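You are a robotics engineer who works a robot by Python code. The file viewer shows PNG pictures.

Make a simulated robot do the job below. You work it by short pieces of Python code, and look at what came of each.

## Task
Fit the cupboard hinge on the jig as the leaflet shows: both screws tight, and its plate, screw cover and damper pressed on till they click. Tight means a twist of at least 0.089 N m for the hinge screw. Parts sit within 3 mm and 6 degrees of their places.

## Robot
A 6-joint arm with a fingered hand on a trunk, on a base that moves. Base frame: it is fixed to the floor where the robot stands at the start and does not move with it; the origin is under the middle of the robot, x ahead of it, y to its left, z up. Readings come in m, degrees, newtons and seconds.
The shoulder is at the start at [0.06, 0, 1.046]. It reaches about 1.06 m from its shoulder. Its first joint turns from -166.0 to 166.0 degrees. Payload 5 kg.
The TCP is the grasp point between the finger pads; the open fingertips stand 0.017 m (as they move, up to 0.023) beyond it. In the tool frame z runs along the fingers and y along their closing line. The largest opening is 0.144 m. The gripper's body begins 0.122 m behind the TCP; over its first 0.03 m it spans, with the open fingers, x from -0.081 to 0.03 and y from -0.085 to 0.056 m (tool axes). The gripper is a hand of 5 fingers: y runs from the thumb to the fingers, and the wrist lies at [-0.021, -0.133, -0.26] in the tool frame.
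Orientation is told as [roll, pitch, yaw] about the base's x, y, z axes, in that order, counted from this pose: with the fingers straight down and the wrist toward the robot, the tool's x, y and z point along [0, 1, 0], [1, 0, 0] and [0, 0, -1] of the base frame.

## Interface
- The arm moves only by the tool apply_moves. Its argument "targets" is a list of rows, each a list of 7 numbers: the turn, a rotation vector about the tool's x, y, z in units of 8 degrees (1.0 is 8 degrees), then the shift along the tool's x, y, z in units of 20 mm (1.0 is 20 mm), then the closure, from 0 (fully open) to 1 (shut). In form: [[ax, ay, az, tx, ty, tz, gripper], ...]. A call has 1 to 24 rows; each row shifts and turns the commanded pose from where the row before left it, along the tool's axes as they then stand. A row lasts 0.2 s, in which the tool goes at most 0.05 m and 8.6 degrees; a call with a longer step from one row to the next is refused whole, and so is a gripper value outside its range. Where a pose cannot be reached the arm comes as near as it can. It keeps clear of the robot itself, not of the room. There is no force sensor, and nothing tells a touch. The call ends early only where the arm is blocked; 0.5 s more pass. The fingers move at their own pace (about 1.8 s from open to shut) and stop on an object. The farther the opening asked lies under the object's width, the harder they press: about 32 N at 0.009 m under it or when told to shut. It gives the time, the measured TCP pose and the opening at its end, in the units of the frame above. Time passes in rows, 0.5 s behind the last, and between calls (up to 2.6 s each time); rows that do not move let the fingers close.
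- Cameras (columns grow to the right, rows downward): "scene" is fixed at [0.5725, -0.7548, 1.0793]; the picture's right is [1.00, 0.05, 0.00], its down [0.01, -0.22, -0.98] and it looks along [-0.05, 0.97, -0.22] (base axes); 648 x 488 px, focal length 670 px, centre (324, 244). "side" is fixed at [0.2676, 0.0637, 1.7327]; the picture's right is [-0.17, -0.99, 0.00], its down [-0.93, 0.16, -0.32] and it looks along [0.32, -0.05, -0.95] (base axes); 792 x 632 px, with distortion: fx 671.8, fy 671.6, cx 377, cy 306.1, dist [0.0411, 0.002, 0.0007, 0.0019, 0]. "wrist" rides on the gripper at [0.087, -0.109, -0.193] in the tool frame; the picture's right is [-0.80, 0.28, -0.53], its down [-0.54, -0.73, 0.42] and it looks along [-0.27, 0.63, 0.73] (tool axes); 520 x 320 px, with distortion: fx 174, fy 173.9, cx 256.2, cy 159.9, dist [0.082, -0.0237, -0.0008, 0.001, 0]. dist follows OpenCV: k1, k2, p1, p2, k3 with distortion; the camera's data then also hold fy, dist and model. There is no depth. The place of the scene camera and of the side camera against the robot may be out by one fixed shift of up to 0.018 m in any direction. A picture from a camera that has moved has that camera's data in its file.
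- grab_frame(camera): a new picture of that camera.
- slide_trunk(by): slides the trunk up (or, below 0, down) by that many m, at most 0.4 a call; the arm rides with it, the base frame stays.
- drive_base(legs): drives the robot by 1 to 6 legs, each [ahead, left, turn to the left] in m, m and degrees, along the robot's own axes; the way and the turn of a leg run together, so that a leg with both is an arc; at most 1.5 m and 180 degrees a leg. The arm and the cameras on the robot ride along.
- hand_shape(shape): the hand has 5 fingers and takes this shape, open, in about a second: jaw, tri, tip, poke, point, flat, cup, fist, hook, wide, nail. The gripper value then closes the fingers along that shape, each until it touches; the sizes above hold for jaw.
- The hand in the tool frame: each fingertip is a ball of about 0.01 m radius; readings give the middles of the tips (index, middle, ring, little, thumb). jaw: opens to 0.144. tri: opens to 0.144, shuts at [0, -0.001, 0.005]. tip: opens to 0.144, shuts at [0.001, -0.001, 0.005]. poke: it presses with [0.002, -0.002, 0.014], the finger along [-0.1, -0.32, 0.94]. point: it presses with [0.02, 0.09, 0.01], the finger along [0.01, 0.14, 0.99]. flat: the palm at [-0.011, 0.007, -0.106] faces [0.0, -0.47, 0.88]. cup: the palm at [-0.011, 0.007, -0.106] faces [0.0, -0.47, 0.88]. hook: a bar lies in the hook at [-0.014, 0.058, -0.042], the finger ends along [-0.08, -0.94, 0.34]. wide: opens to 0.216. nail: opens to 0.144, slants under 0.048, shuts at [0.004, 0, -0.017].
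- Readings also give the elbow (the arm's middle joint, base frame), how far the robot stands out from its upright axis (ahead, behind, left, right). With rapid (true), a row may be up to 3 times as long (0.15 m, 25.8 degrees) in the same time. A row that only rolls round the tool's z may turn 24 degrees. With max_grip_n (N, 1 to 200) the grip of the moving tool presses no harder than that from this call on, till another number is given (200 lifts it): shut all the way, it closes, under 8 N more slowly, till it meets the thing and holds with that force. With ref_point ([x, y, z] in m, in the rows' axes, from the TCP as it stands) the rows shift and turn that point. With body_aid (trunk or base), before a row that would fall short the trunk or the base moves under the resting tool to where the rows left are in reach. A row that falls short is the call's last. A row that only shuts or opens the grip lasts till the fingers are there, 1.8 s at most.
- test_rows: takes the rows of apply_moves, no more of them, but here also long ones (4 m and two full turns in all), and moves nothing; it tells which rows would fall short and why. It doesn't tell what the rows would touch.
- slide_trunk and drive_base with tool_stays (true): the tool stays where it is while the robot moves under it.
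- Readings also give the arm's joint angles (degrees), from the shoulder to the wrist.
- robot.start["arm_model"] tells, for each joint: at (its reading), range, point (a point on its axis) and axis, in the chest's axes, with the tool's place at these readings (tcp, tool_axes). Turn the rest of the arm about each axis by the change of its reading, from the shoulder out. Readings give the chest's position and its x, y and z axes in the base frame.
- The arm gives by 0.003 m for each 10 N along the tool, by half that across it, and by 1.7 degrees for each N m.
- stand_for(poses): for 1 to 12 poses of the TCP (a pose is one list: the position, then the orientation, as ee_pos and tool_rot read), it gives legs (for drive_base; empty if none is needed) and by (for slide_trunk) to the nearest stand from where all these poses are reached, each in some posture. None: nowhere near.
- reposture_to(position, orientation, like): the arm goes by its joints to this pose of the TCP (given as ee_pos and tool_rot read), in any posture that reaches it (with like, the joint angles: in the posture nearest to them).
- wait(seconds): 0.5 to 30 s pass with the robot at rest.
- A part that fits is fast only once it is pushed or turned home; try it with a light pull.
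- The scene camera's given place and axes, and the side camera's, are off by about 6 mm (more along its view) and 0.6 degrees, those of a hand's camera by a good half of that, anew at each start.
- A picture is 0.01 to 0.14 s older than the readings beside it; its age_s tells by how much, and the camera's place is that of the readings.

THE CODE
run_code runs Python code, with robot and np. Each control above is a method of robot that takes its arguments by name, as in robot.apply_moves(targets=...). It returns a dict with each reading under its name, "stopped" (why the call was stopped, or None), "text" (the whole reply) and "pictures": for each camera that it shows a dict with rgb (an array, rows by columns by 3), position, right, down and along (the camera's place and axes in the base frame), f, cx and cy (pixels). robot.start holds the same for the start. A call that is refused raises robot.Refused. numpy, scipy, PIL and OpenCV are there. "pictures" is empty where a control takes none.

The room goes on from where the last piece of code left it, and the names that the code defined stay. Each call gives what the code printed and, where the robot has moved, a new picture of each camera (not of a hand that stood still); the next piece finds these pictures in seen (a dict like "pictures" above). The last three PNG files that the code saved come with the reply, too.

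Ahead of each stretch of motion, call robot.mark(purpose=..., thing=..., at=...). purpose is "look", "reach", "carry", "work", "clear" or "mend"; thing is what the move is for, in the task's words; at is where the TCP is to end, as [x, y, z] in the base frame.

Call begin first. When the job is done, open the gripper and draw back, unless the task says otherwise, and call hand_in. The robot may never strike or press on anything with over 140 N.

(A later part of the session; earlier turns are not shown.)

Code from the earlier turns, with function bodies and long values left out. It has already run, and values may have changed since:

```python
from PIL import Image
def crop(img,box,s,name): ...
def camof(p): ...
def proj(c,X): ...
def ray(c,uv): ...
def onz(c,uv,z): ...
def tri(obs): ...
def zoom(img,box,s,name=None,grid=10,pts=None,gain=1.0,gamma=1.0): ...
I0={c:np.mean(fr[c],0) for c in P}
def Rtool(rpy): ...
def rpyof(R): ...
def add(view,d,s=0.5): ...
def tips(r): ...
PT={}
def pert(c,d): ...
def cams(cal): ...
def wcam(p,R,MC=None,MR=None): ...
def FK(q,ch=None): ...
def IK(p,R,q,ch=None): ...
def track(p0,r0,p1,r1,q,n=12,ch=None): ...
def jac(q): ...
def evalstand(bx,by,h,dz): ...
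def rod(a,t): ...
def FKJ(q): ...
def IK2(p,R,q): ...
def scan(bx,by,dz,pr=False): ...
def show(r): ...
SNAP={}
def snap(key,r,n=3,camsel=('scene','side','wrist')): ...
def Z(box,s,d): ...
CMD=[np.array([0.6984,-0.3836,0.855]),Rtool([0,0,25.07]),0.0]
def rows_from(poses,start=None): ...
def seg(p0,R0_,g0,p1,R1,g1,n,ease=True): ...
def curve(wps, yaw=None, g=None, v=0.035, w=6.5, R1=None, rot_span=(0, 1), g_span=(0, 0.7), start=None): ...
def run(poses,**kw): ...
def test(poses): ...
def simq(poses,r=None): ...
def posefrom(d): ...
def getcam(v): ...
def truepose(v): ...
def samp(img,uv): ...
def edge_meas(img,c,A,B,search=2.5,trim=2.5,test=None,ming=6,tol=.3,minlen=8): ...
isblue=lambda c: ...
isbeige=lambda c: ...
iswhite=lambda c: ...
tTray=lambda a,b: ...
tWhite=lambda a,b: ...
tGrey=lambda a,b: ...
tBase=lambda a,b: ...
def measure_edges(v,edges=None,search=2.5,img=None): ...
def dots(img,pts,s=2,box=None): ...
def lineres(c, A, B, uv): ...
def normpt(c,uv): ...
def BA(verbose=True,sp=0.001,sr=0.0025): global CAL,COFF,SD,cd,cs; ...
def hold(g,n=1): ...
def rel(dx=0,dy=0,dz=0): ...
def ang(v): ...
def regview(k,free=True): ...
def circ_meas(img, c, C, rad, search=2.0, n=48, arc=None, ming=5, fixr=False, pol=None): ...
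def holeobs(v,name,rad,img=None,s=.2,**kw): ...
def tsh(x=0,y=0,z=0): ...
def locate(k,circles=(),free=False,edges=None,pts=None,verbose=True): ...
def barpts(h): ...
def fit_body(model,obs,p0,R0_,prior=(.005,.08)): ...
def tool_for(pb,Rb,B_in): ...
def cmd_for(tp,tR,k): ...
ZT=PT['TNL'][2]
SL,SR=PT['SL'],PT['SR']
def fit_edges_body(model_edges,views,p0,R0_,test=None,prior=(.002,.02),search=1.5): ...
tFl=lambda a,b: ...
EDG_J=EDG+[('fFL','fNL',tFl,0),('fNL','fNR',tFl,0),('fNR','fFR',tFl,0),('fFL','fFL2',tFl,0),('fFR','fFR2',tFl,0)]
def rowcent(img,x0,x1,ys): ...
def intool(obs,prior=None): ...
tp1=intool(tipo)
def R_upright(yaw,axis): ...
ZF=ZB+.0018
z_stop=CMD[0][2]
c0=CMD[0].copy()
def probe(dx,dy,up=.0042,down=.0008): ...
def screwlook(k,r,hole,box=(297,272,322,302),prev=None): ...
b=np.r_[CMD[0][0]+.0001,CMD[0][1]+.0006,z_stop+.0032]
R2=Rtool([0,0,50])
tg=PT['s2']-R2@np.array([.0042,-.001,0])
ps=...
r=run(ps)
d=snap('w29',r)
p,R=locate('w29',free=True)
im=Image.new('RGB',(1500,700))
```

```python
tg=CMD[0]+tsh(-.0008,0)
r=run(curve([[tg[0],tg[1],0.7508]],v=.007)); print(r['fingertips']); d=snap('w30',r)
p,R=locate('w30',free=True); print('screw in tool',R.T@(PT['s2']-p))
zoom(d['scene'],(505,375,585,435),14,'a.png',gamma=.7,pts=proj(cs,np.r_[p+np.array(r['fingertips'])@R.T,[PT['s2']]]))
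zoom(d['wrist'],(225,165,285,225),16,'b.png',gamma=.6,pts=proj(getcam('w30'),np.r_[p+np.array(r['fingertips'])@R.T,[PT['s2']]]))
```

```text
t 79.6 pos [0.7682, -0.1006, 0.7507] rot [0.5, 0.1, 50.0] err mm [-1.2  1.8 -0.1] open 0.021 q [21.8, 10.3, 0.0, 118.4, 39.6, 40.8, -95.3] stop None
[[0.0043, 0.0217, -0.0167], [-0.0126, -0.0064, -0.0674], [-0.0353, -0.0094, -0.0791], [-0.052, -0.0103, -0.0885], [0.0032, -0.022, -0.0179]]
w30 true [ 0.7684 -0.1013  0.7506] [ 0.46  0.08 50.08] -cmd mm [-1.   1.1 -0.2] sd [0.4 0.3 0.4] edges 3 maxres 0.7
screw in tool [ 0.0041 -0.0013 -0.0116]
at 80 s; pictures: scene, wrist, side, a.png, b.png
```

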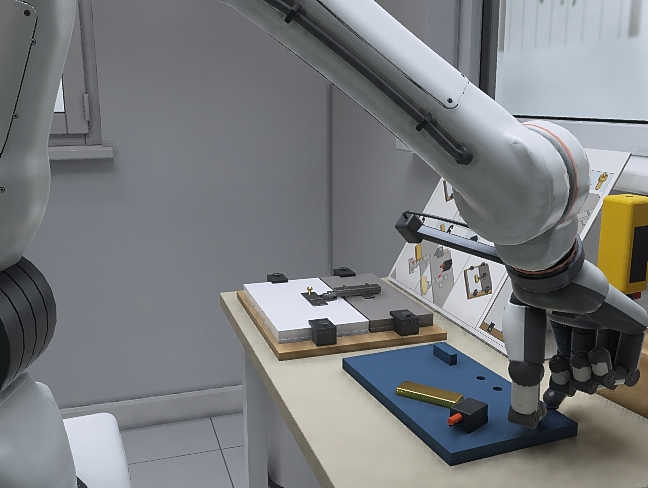

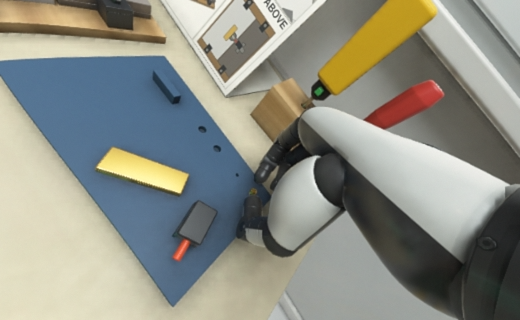

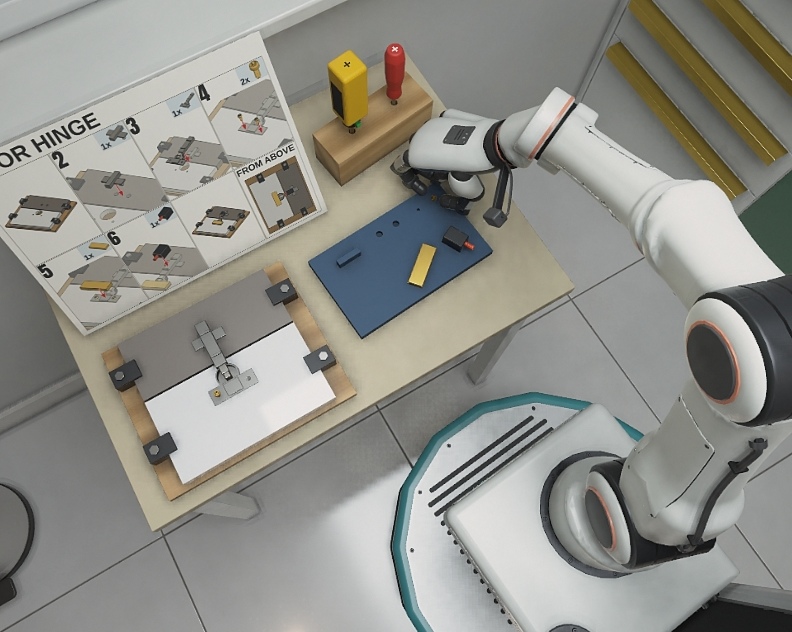

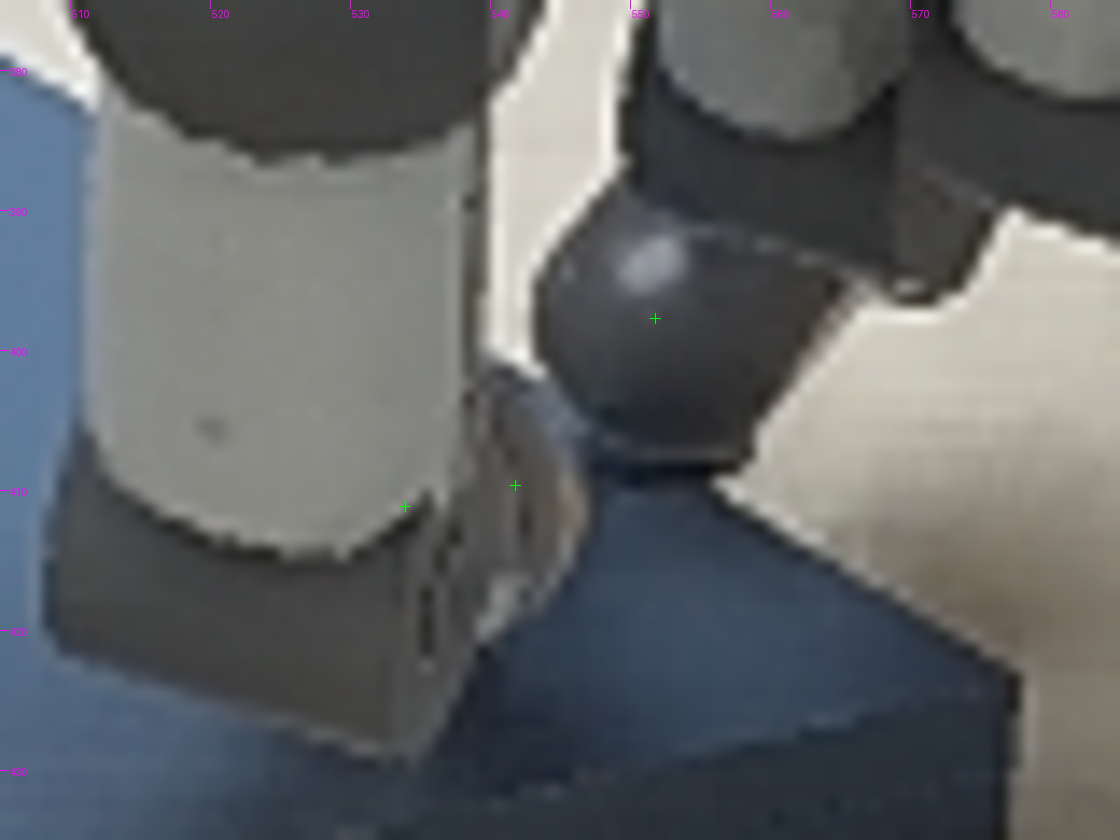

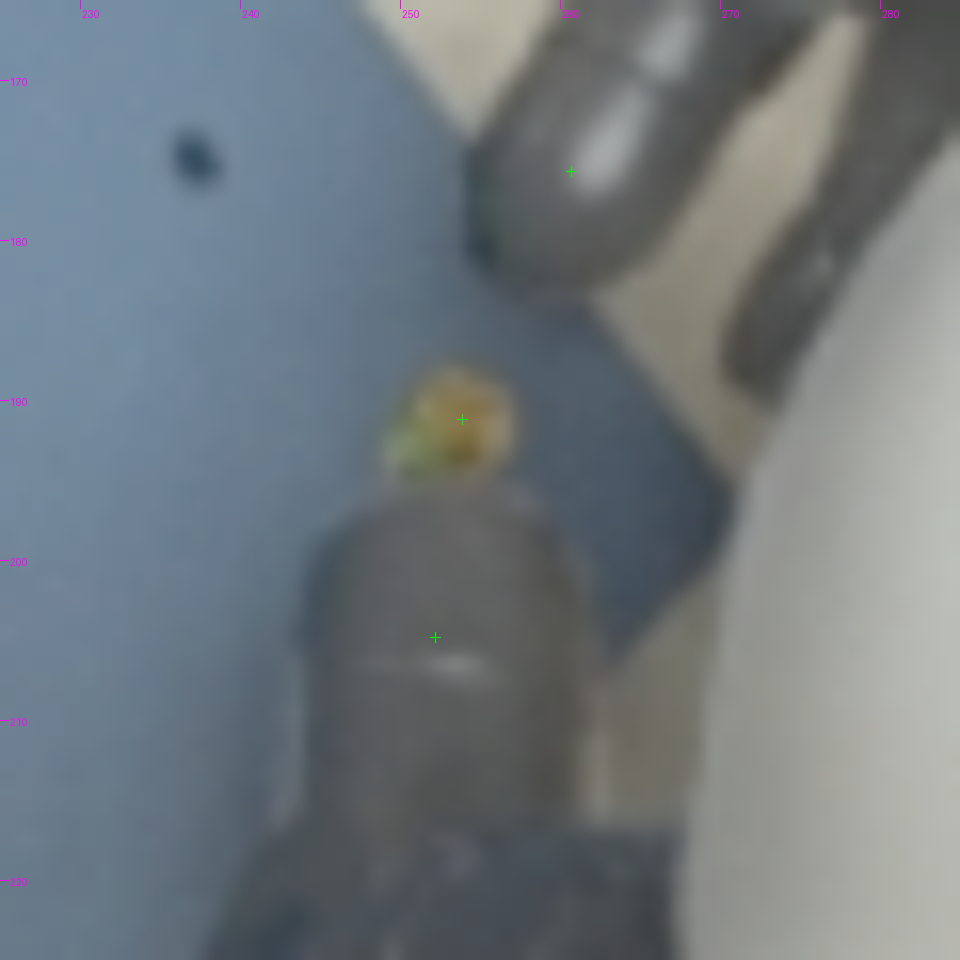

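```python
r=run(hold(1.0,2),max_grip_n=5); print(r['fingertips'])
robot.mark(purpose='carry',thing='second hinge screw',at=[float(SR[0]),float(SR[1]),0.774])
r=run(curve([rel(dz=.005)],v=.002)); print(r['fingertips']); d=snap('w31',r)
p,R=locate('w31',free=True)
zoom(d['scene'],(505,375,585,435),14,'a.png',gamma=.6)
zoom(d['wrist'],(225,165,285,225),16,'b.png',gamma=.6)
zoom(d['side'],(410,170,470,220),16,'c.png',gamma=.6,pts=proj(cd,np.array([PT['s2'],np.r_[PT['s2'][:2],ZT]])))
```

```text
t 81.5 pos [0.7697, -0.1005, 0.751] rot [0.4, 0.0, 50.1] err mm [0.3 1.9 0.2] open 0.0026 q [21.8, 10.2, 0.0, 118.4, 39.6, 40.8, -95.2] stop None
[[0.0048, 0.0086, -0.016], [-0.0118, -0.0045, -0.0773], [-0.0346, -0.0087, -0.0887], [-0.052, -0.0092, -0.0968], [0.0035, -0.0143, -0.0179]]
t 82.4 pos [0.7693, -0.1024, 0.7568] rot [0.4, 0.0, 50.1] err mm [-0.1 -0.   1. ] open 0.0022 q [21.9, 9.9, 0.0, 118.2, 39.0, 41.2, -94.7] stop None
[[0.0048, 0.0086, -0.016], [-0.0121, -0.0046, -0.0808], [-0.0361, -0.0082, -0.091], [-0.0521, -0.0087, -0.0978], [0.0035, -0.0143, -0.0179]]
w31 true [ 0.7688 -0.1015  0.7554] [ 0.34 -0.03 50.08] -cmd mm [-0.6  0.8 -0.4] sd [0.4 0.3 0.5] edges 3 maxres 1.4
at 82 s; pictures: scene, wrist, side, a.png, b.png, c.png
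```

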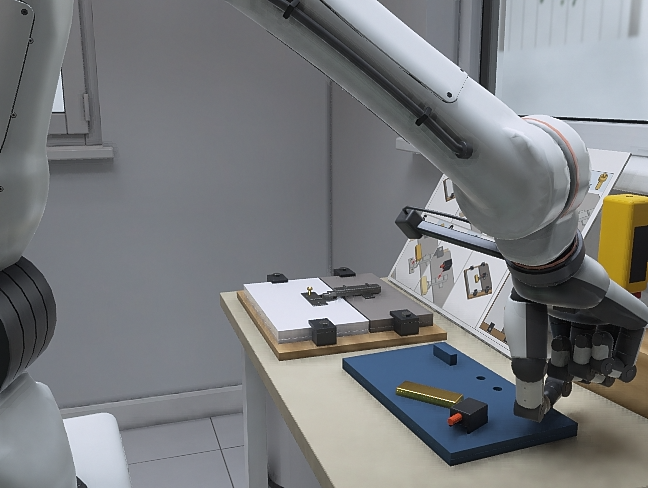

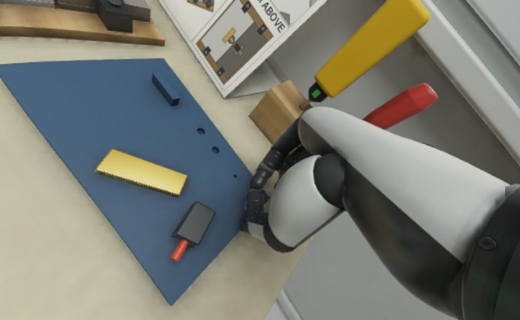

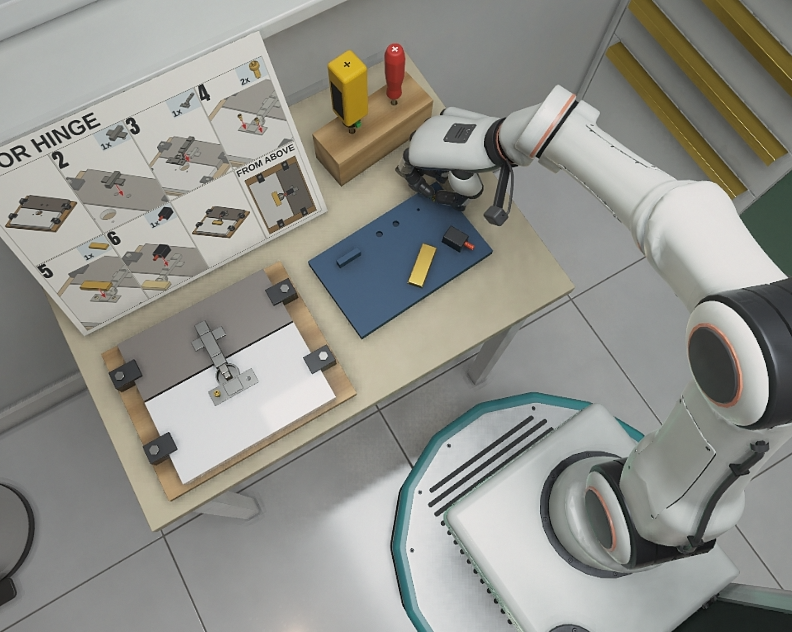

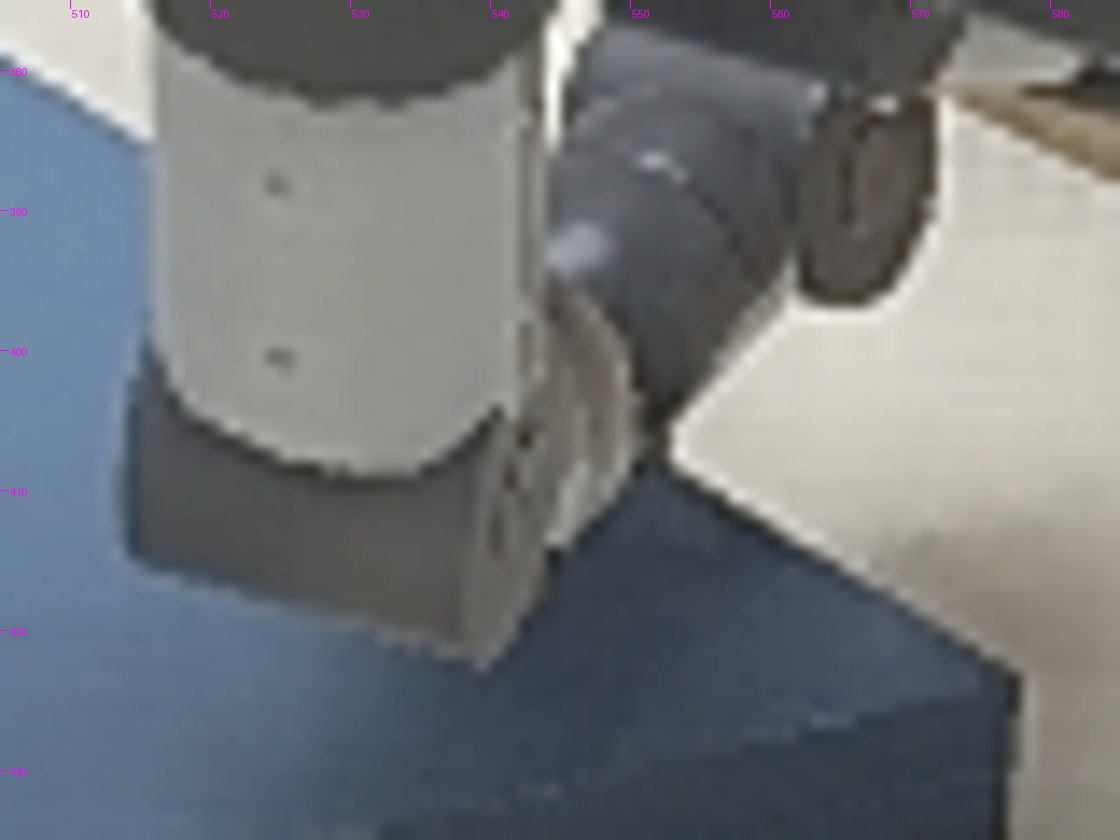

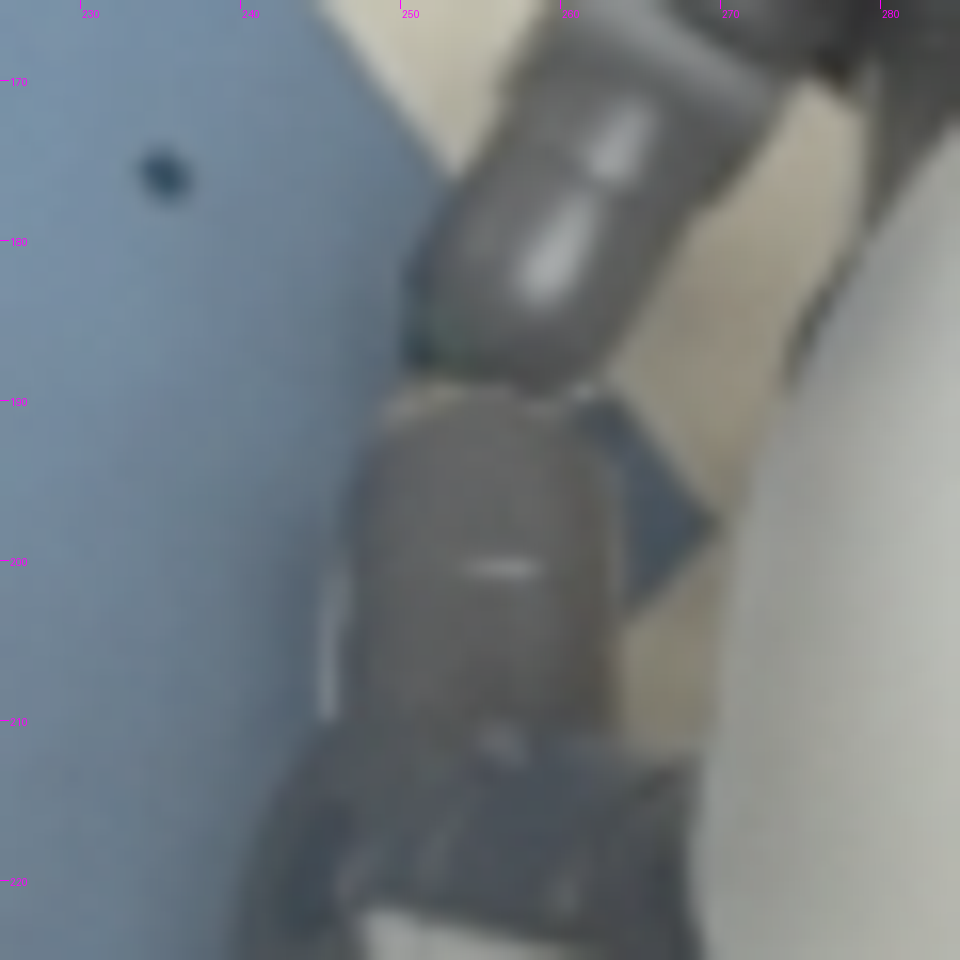

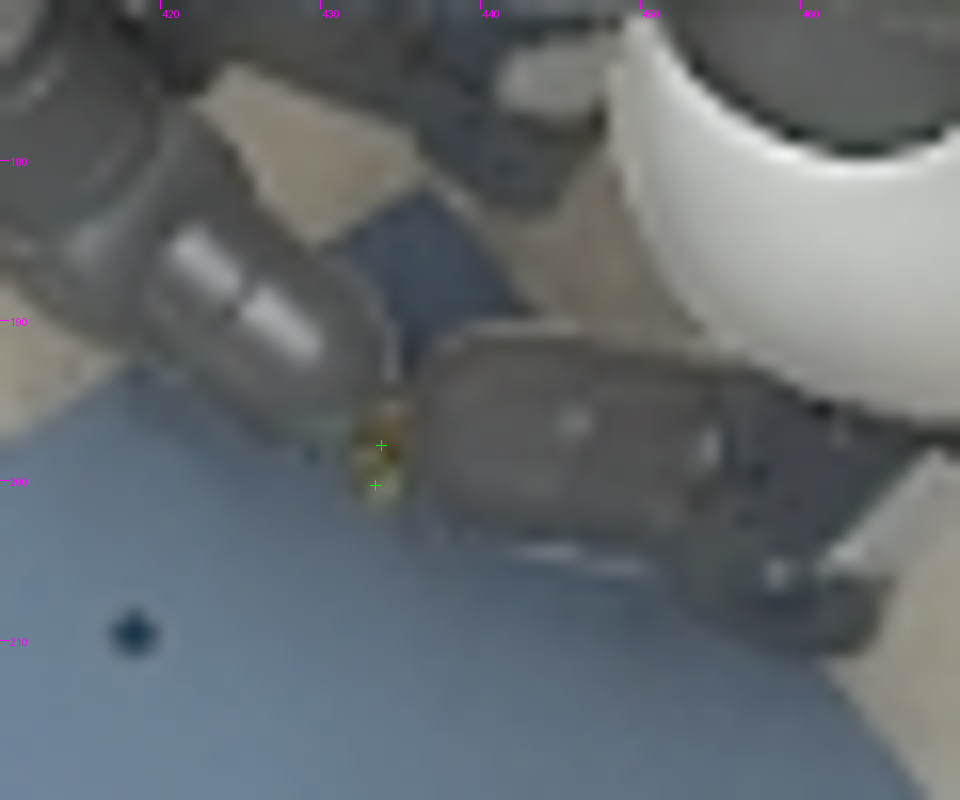

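```python
r=run(curve([rel(dz=.036)],v=.006)); print(r['fingertips']); d=snap('w32',r)
p,R=locate('w32',free=True)
vert=np.array([p+R@np.array([.004,-.0015,z]) for z in(-.0115,-.008,.004)])
zoom(d['scene'],(505,345,585,405),14,'a.png',gamma=.7,pts=proj(cs,vert))
zoom(d['side'],(415,170,455,205),24,'c.png',gamma=.6,pts=proj(cd,vert))
```

```text
t 84.2 pos [0.7698, -0.1019, 0.7913] rot [0.4, 0.0, 50.1] err mm [ 0.4  0.5 -0.5] open 0.0022 q [21.9, 6.9, 0.0, 116.1, 32.9, 45.3, -89.7] stop None
[[0.0048, 0.0086, -0.016], [-0.0121, -0.0046, -0.0808], [-0.0361, -0.0082, -0.091], [-0.0521, -0.0087, -0.0978], [0.0035, -0.0143, -0.0179]]
w32 true [ 0.7693 -0.1016  0.7914] [ 0.42 -0.04 50.14] -cmd mm [-0.1  0.8 -0.4] sd [0.4 0.3 0.4] edges 6 maxres 0.5
at 84 s; pictures: scene, wrist, side, a.png, c.png
```

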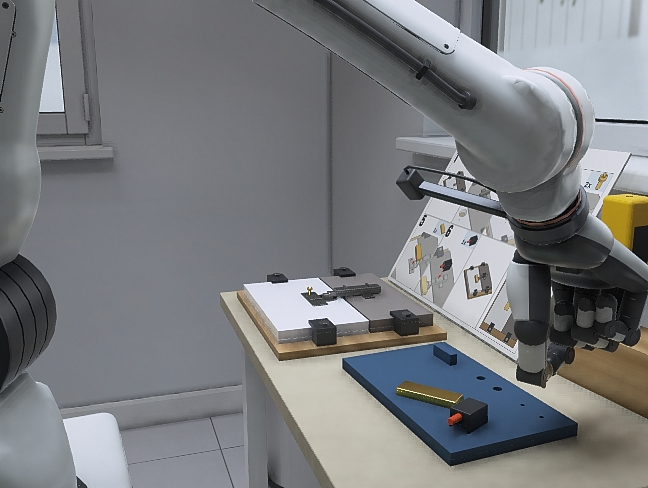

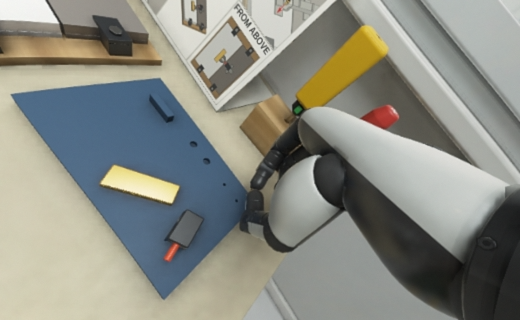

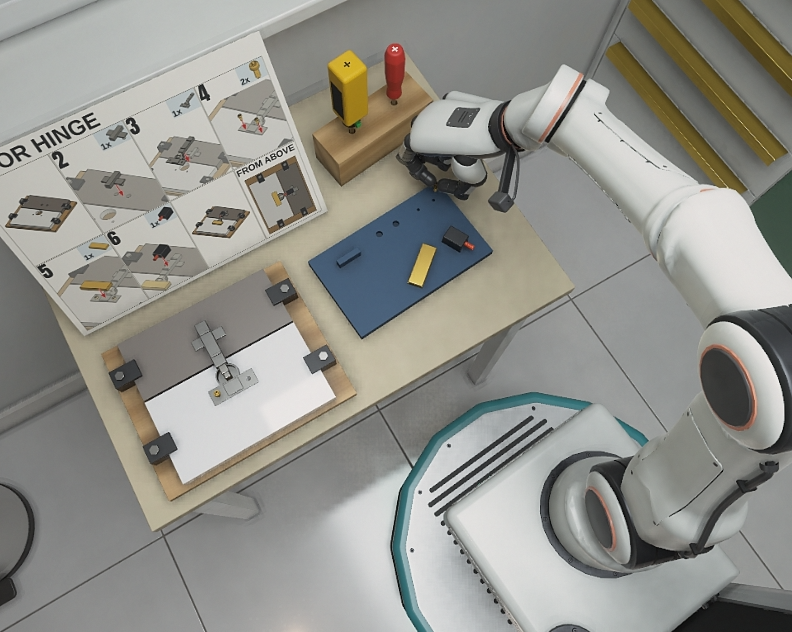

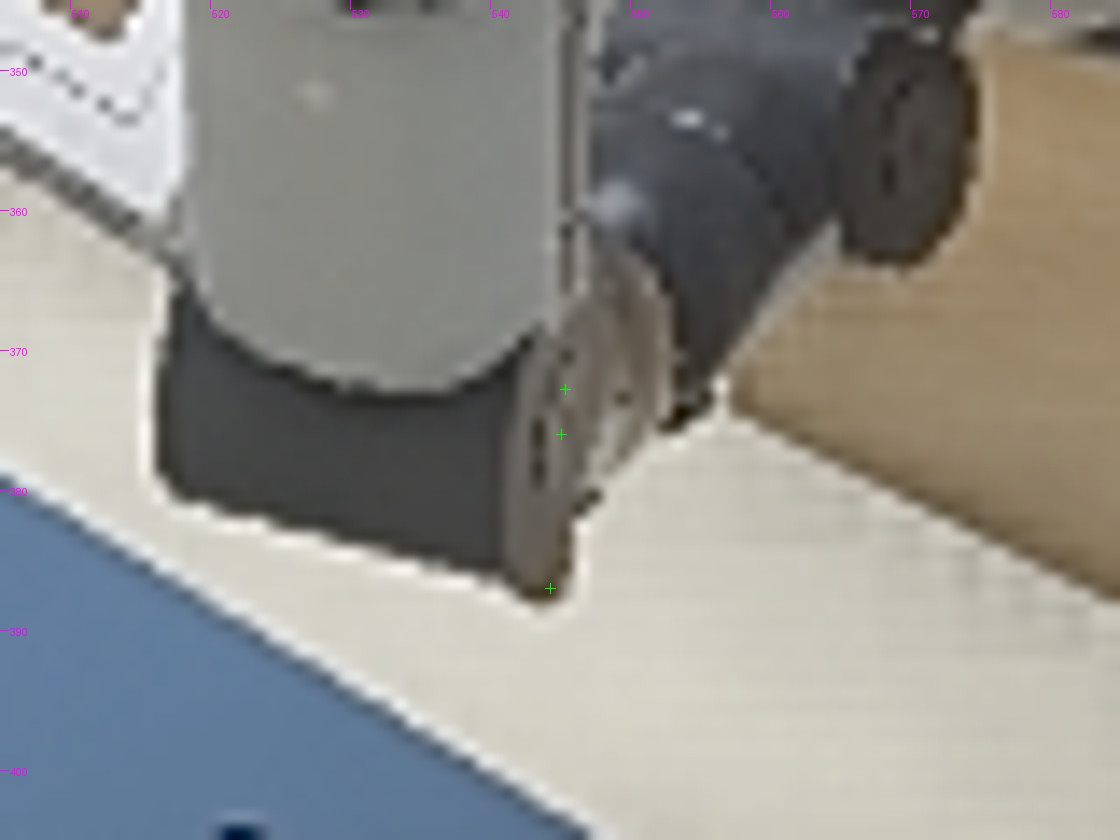

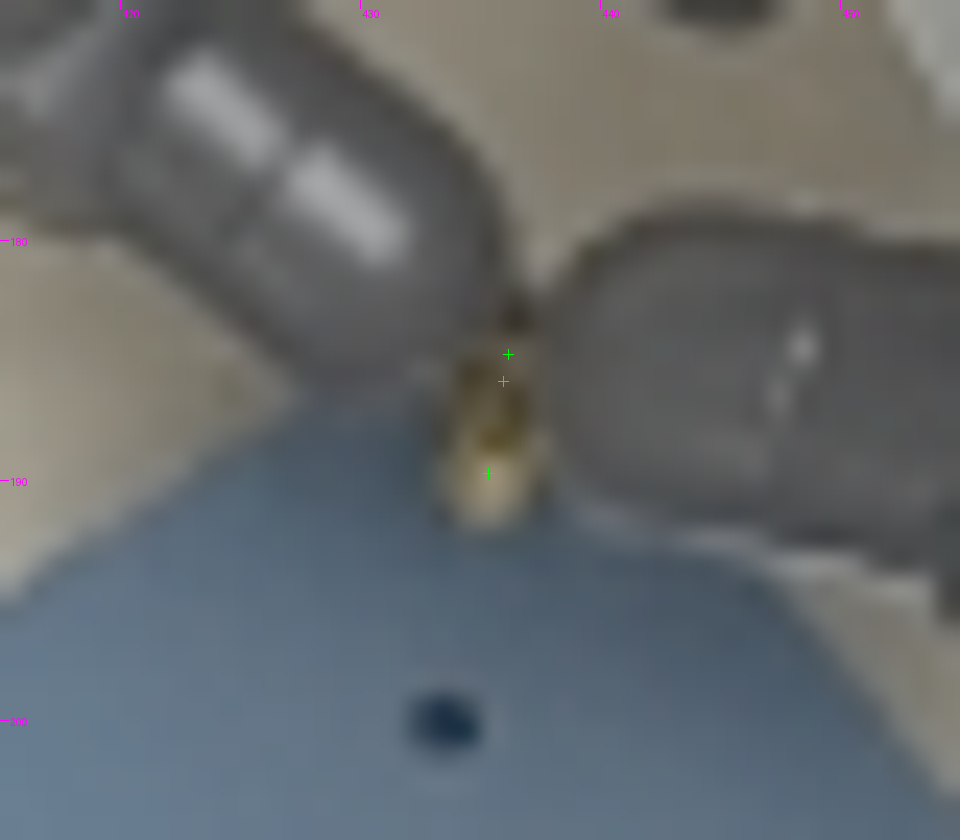

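```python
tipo=[('scene','w32',np.array([543.7,387.2]),np.array([.3,.4])),('side','w32',np.array([435.3,190.6]),np.array([.3,.4]))]
tp1=intool(tipo); hd1=np.array([.004,-.0015,-.0085])
R1=Rtool([0,0,20]); tgt=np.r_[SR[:2],ZF+.004]-R1@tp1-np.array([-.0005,.0009,.0002])
ps=curve([[0.73,-0.03,0.82],[tgt[0]+.02,tgt[1]-.04,0.82],tgt+[0,0,.012],tgt],R1=R1,v=.022,rot_span=(0,.8))
test(ps); simq(ps)
r=run(ps); print(r['fingertips']); d=snap('w33',r)
p,R=locate('w33',free=True,edges=EDG_J)
vert=np.array([p+R@tp1,p+R@hd1]); print('tip off',((vert[0]-SR)*1e3).round(1),proj(cs,vert),proj(cs,SR))
zoom(d['scene'],(290,265,355,320),18,'a.png',gamma=.8,pts=proj(cs,np.r_[vert,[SR+[0,0,.002]]]))
a=d['scene'][288:306,314:324]
for i in range(a.shape[0]): print(288+i,(a[i,:,0]-a[i,:,2]).round(0).astype(int),a[i].mean(1).round(0).astype(int))
```

```text
in tool [ 4.61 -1.75  4.41] sd [0.3  0.44 0.45] res [-0.4  0.3 -0.1 -0.9]
every row is in reach
fingertips at the last pose, as now bent (base frame): [[0.527, 0.226, 0.797], [0.52, 0.206, 0.862], [0.525, 0.182, 0.872], [0.529, 0.167, 0.879], [0.506, 0.217, 0.799]]
end q [-44.   4.   0. 121. -59.  45.  71.] minsv 0.049 max dq 16.1 e 0.0
t 89.2 pos [0.5197, 0.2185, 0.7812] rot [0.2, 0.1, 20.1] err mm [-0.8  0.3  0.3] open 0.0022 q [-44.2, 4.0, 0.0, 121.3, -58.3, 44.5, 71.1] stop None
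[[0.0048, 0.0086, -0.016], [-0.0121, -0.0046, -0.0808], [-0.0361, -0.0082, -0.091], [-0.0521, -0.0087, -0.0978], [0.0035, -0.0143, -0.0179]]
w33 true [0.5204 0.2187 0.7804] [ 0.17  0.22 20.12] -cmd mm [-0.2  0.5 -0.5] sd [0.3 0.2 0.2] edges 8 maxres 2.4
tip off [ 0.3 -0.4  5.1] [[318.9679 300.959 ]
 [319.2218 292.838 ]] [318.8154 304.148 ]
288 [-2 -3 -3 -3 -5 -5 -4 -4 -4 -4] [36 34 32 25 72 73 30 32 39 38]
289 [-3 -3 -3 -4 -6 -5 -3 -2 -3 -4] [ 38  36  30  33 125  93  17  26  38  41]
290 [-3 -2 -1  3  6  7  7  2 -2 -3] [ 39  37  30  70 133 154  37  17  38  39]
291 [-5 -2  6 16 25 28 24 10  1 -3] [ 39  40  39  57  63  98 118  45  25  32]
292 [-4  0 10 27 41 44 36 19  5 -2] [ 38  36  66  46  38  89  74 100  56  49]
293 [-4  1 15 35 48 51 41 24  8  0] [52 80 76 65 90 83 85 83 20 21]
294 [-6  0 14 34 49 50 38 22  9  3] [60 39 39 65 84 89 98 46 56 44]
295 [-5 -1 12 31 45 41 24 16  9  5] [43 54 65 49 49 55 13  9 77 55]
296 [-3 -1 10 30 42 34 19  9  7  5] [70 68 67 43 41 40 36 11 75 56]
297 [-3  0 11 29 39 30 13  5  5  5] [65 64 66 47 48 48 91 33 73 53]
298 [-2  1 14 32 40 29 11  2  3  4] [66 70 71 61 59 53 63 65 75 56]
299 [-2  3 15 33 41 31 12  1  0  1] [27 24 39 67 66 65 28 34 54 56]
300 [-2  2 13 29 37 29 11  0 -1 -2] [62 51 56 76 65 68 68 58 57 61]
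301 [-2  2  9 21 28 22  9  0 -1 -1] [54 54 56 93 83 85 67 52 56 56]
302 [-2 -1  3 10 15 11  4  0  0 -1] [49 50 48 45 43 17 30 54 54 56]
303 [-2 -1 -1  3  4  4  1 -1 -1 -2] [54 52 51 46 45 47 54 46 52 51]
304 [-2 -1  0  0  0  0 -1 -1 -2 -3] [55 54 57 59 54 54 59 53 49 48]
305 [-4 -4 -3 -3 -4 -3 -4 -5 -5 -6] [31 31 31 29 30 38 39 62 63 80]
at 89 s; pictures: scene, wrist, side, a.png
```

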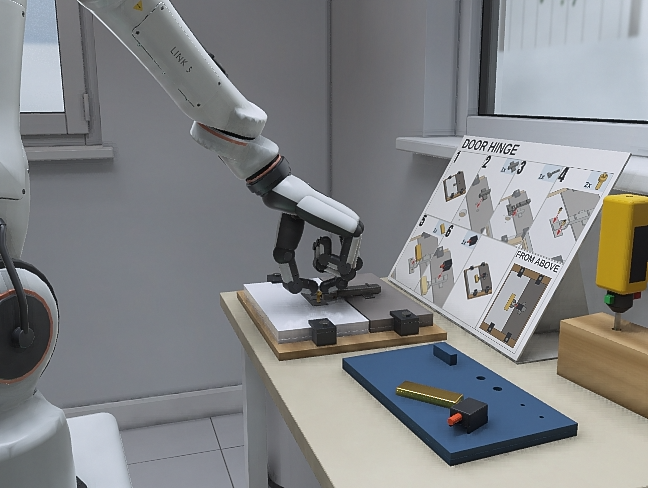

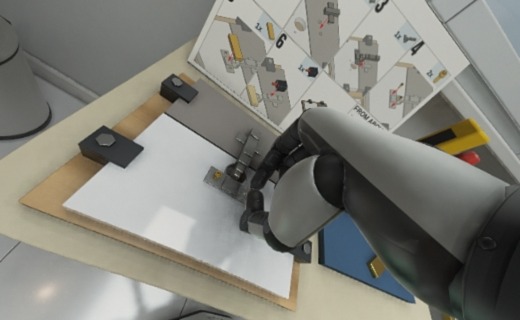

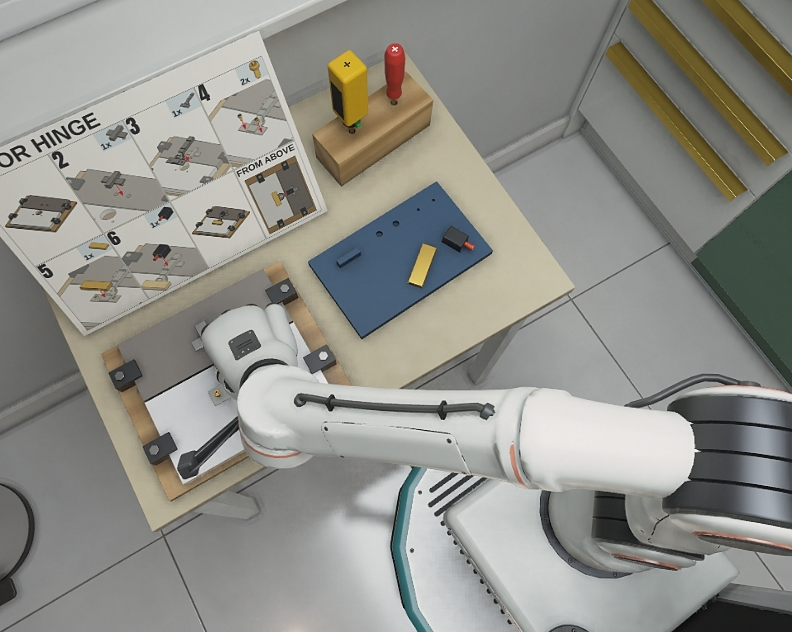

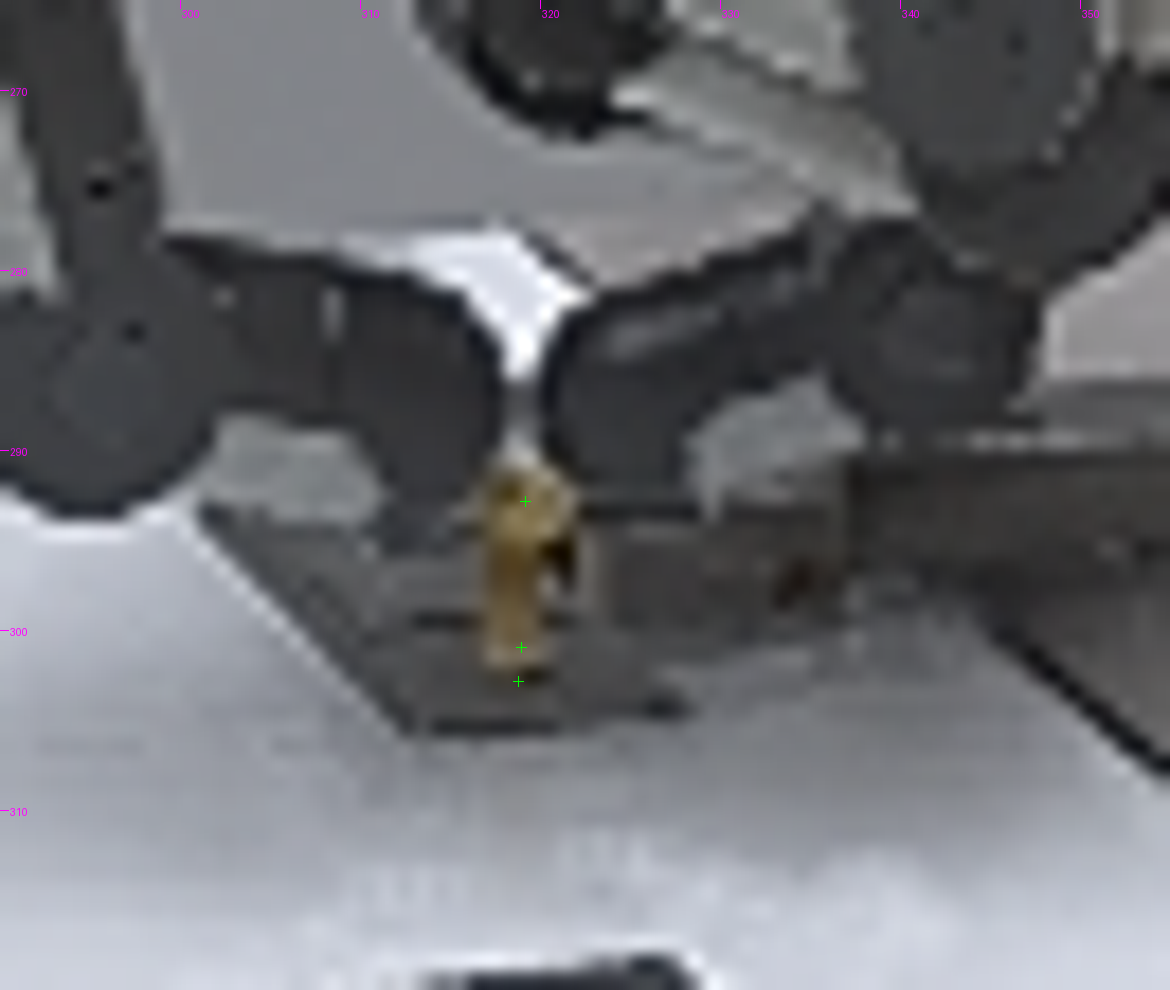

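```python
tipo.append(('scene','w33',np.array([318.5,301.6]),np.array([.15,.4]))); tp1=intool(tipo)
off=p+R@tp1-SR; print(off*1e3)
tg=CMD[0]-np.r_[off[:2],0]+[.0001,0,0]
ps=[(tg-[0,0,.0003],CMD[1],1.0)]*2; ps+=curve([tg-[0,0,off[2]+.002]],v=.0014,start=list(ps[-1]))
r=run(ps); p,R=screwlook('w34',r,SR,box=(306,280,331,310),prev='w33')
```

```text
in tool [ 4.52 -2.32  4.53] sd [0.29 0.23 0.35] res [-1.   1.1  1.1 -0.6  0.9 -1.3]
[-0.2093 -0.6503  5.0257]
t 91.0 pos [0.5214, 0.2196, 0.7746] rot [0.2, 0.0, 20.1] err mm [0.5 0.8 0.7] open 0.0005 q [-44.1, 4.6, 0.0, 121.5, -58.9, 43.8, 72.3] stop None
w34 true [0.521  0.2197 0.775 ] [ 0.19  0.13 20.14] -cmd mm [0.2 0.9 1.1] sd [0.3 0.2 0.2] edges 8 maxres 2.6
tip off [ 0.5  0.4 -0.5] [0.0048, 0.0086, -0.016] [0.0035, -0.0143, -0.0179]
at 91 s; pictures: scene, wrist, side, a.png
```

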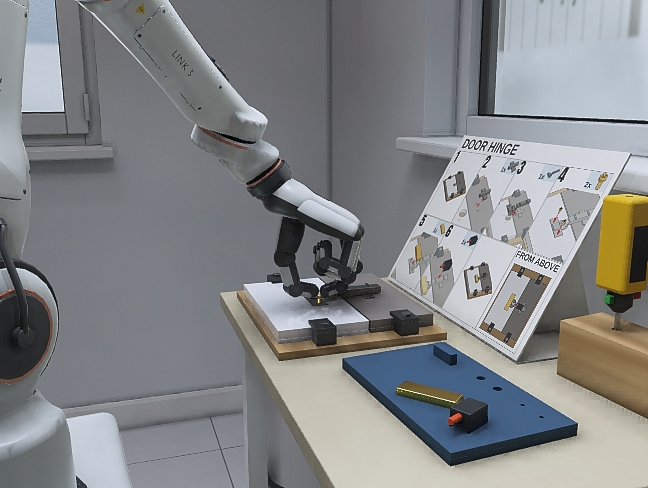

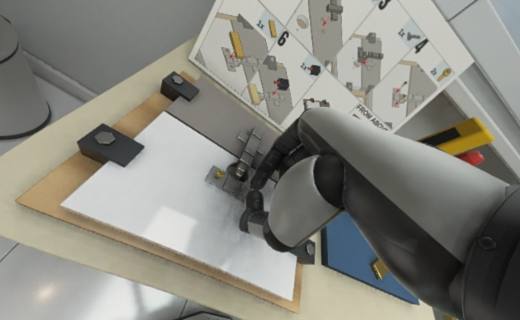

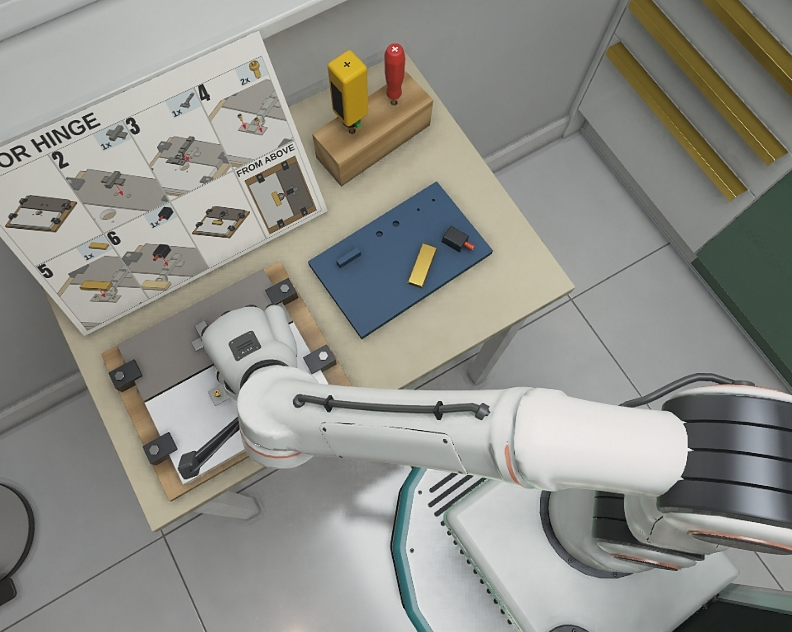

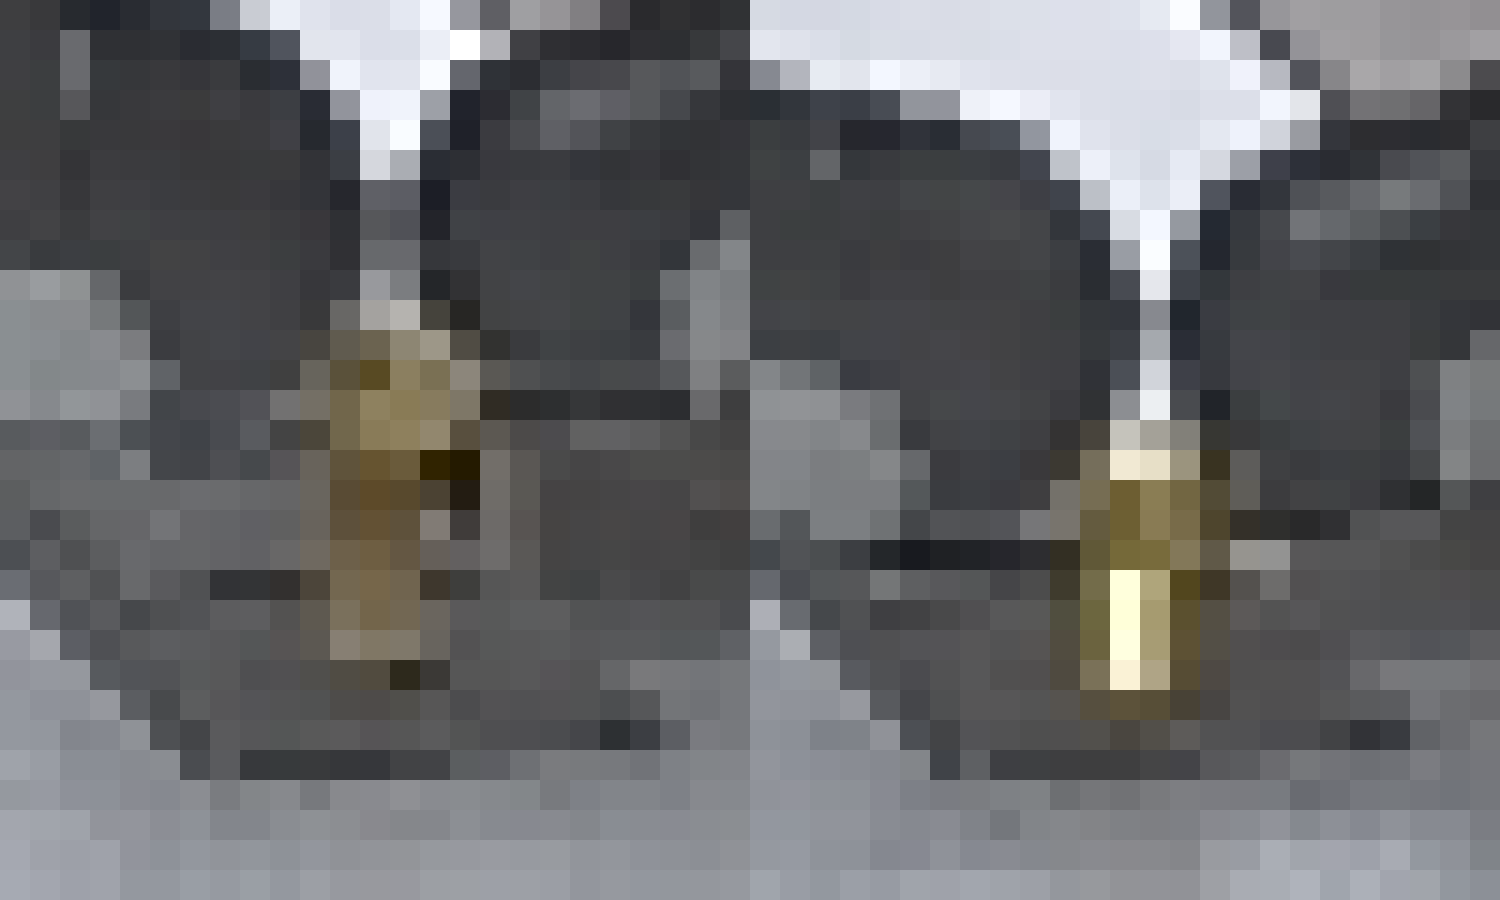

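```python
robot.mark(purpose='clear',thing='second hinge screw',at=[float(CMD[0][0]),float(CMD[0][1]),0.82])
b=rel(dz=.0006); ps=[(b,CMD[1],.96),(b,CMD[1],.85)]; ps+=curve([b+[0,0,.045]],v=.012,start=list(ps[-1]))
r=run(ps); d=snap('w35',r); p,R=locate('w35',free=True,edges=EDG_J)
sp=np.array([S+[0,0,z] for S in(SL,SR) for z in(.002,.0127)])
im=Image.new('RGB',(1500,700)); im.paste(zoom(d['scene'],(295,275,345,315),15,gamma=.8,pts=proj(cs,sp)),(0,0)); im.paste(zoom(d['wrist'],(195,160,265,225),10.5,pts=proj(getcam('w35'),sp)),(750,0)); im.save('a.png')
zoom(SNAP['w18']['wrist'],(245,0,385,135),9,'b.png',gamma=.8)
zoom(I0['side'],(320,40,380,140),12,'c.png',gamma=.8)
```

```text
t 93.4 pos [0.5186, 0.2192, 0.8191] rot [0.2, 0.0, 20.0] err mm [-2.3  0.4 -0.4] open 0.0218 q [-44.2, 1.1, 0.0, 118.5, -55.1, 49.3, 63.8] stop None
w35 true [0.5199 0.2194 0.8202] [ 0.25  0.05 19.99] -cmd mm [-1.   0.6  0.7] sd [0.3 0.2 0.3] edges 9 maxres 2.1
at 93 s; pictures: scene, wrist, side, a.png, b.png, c.png
```

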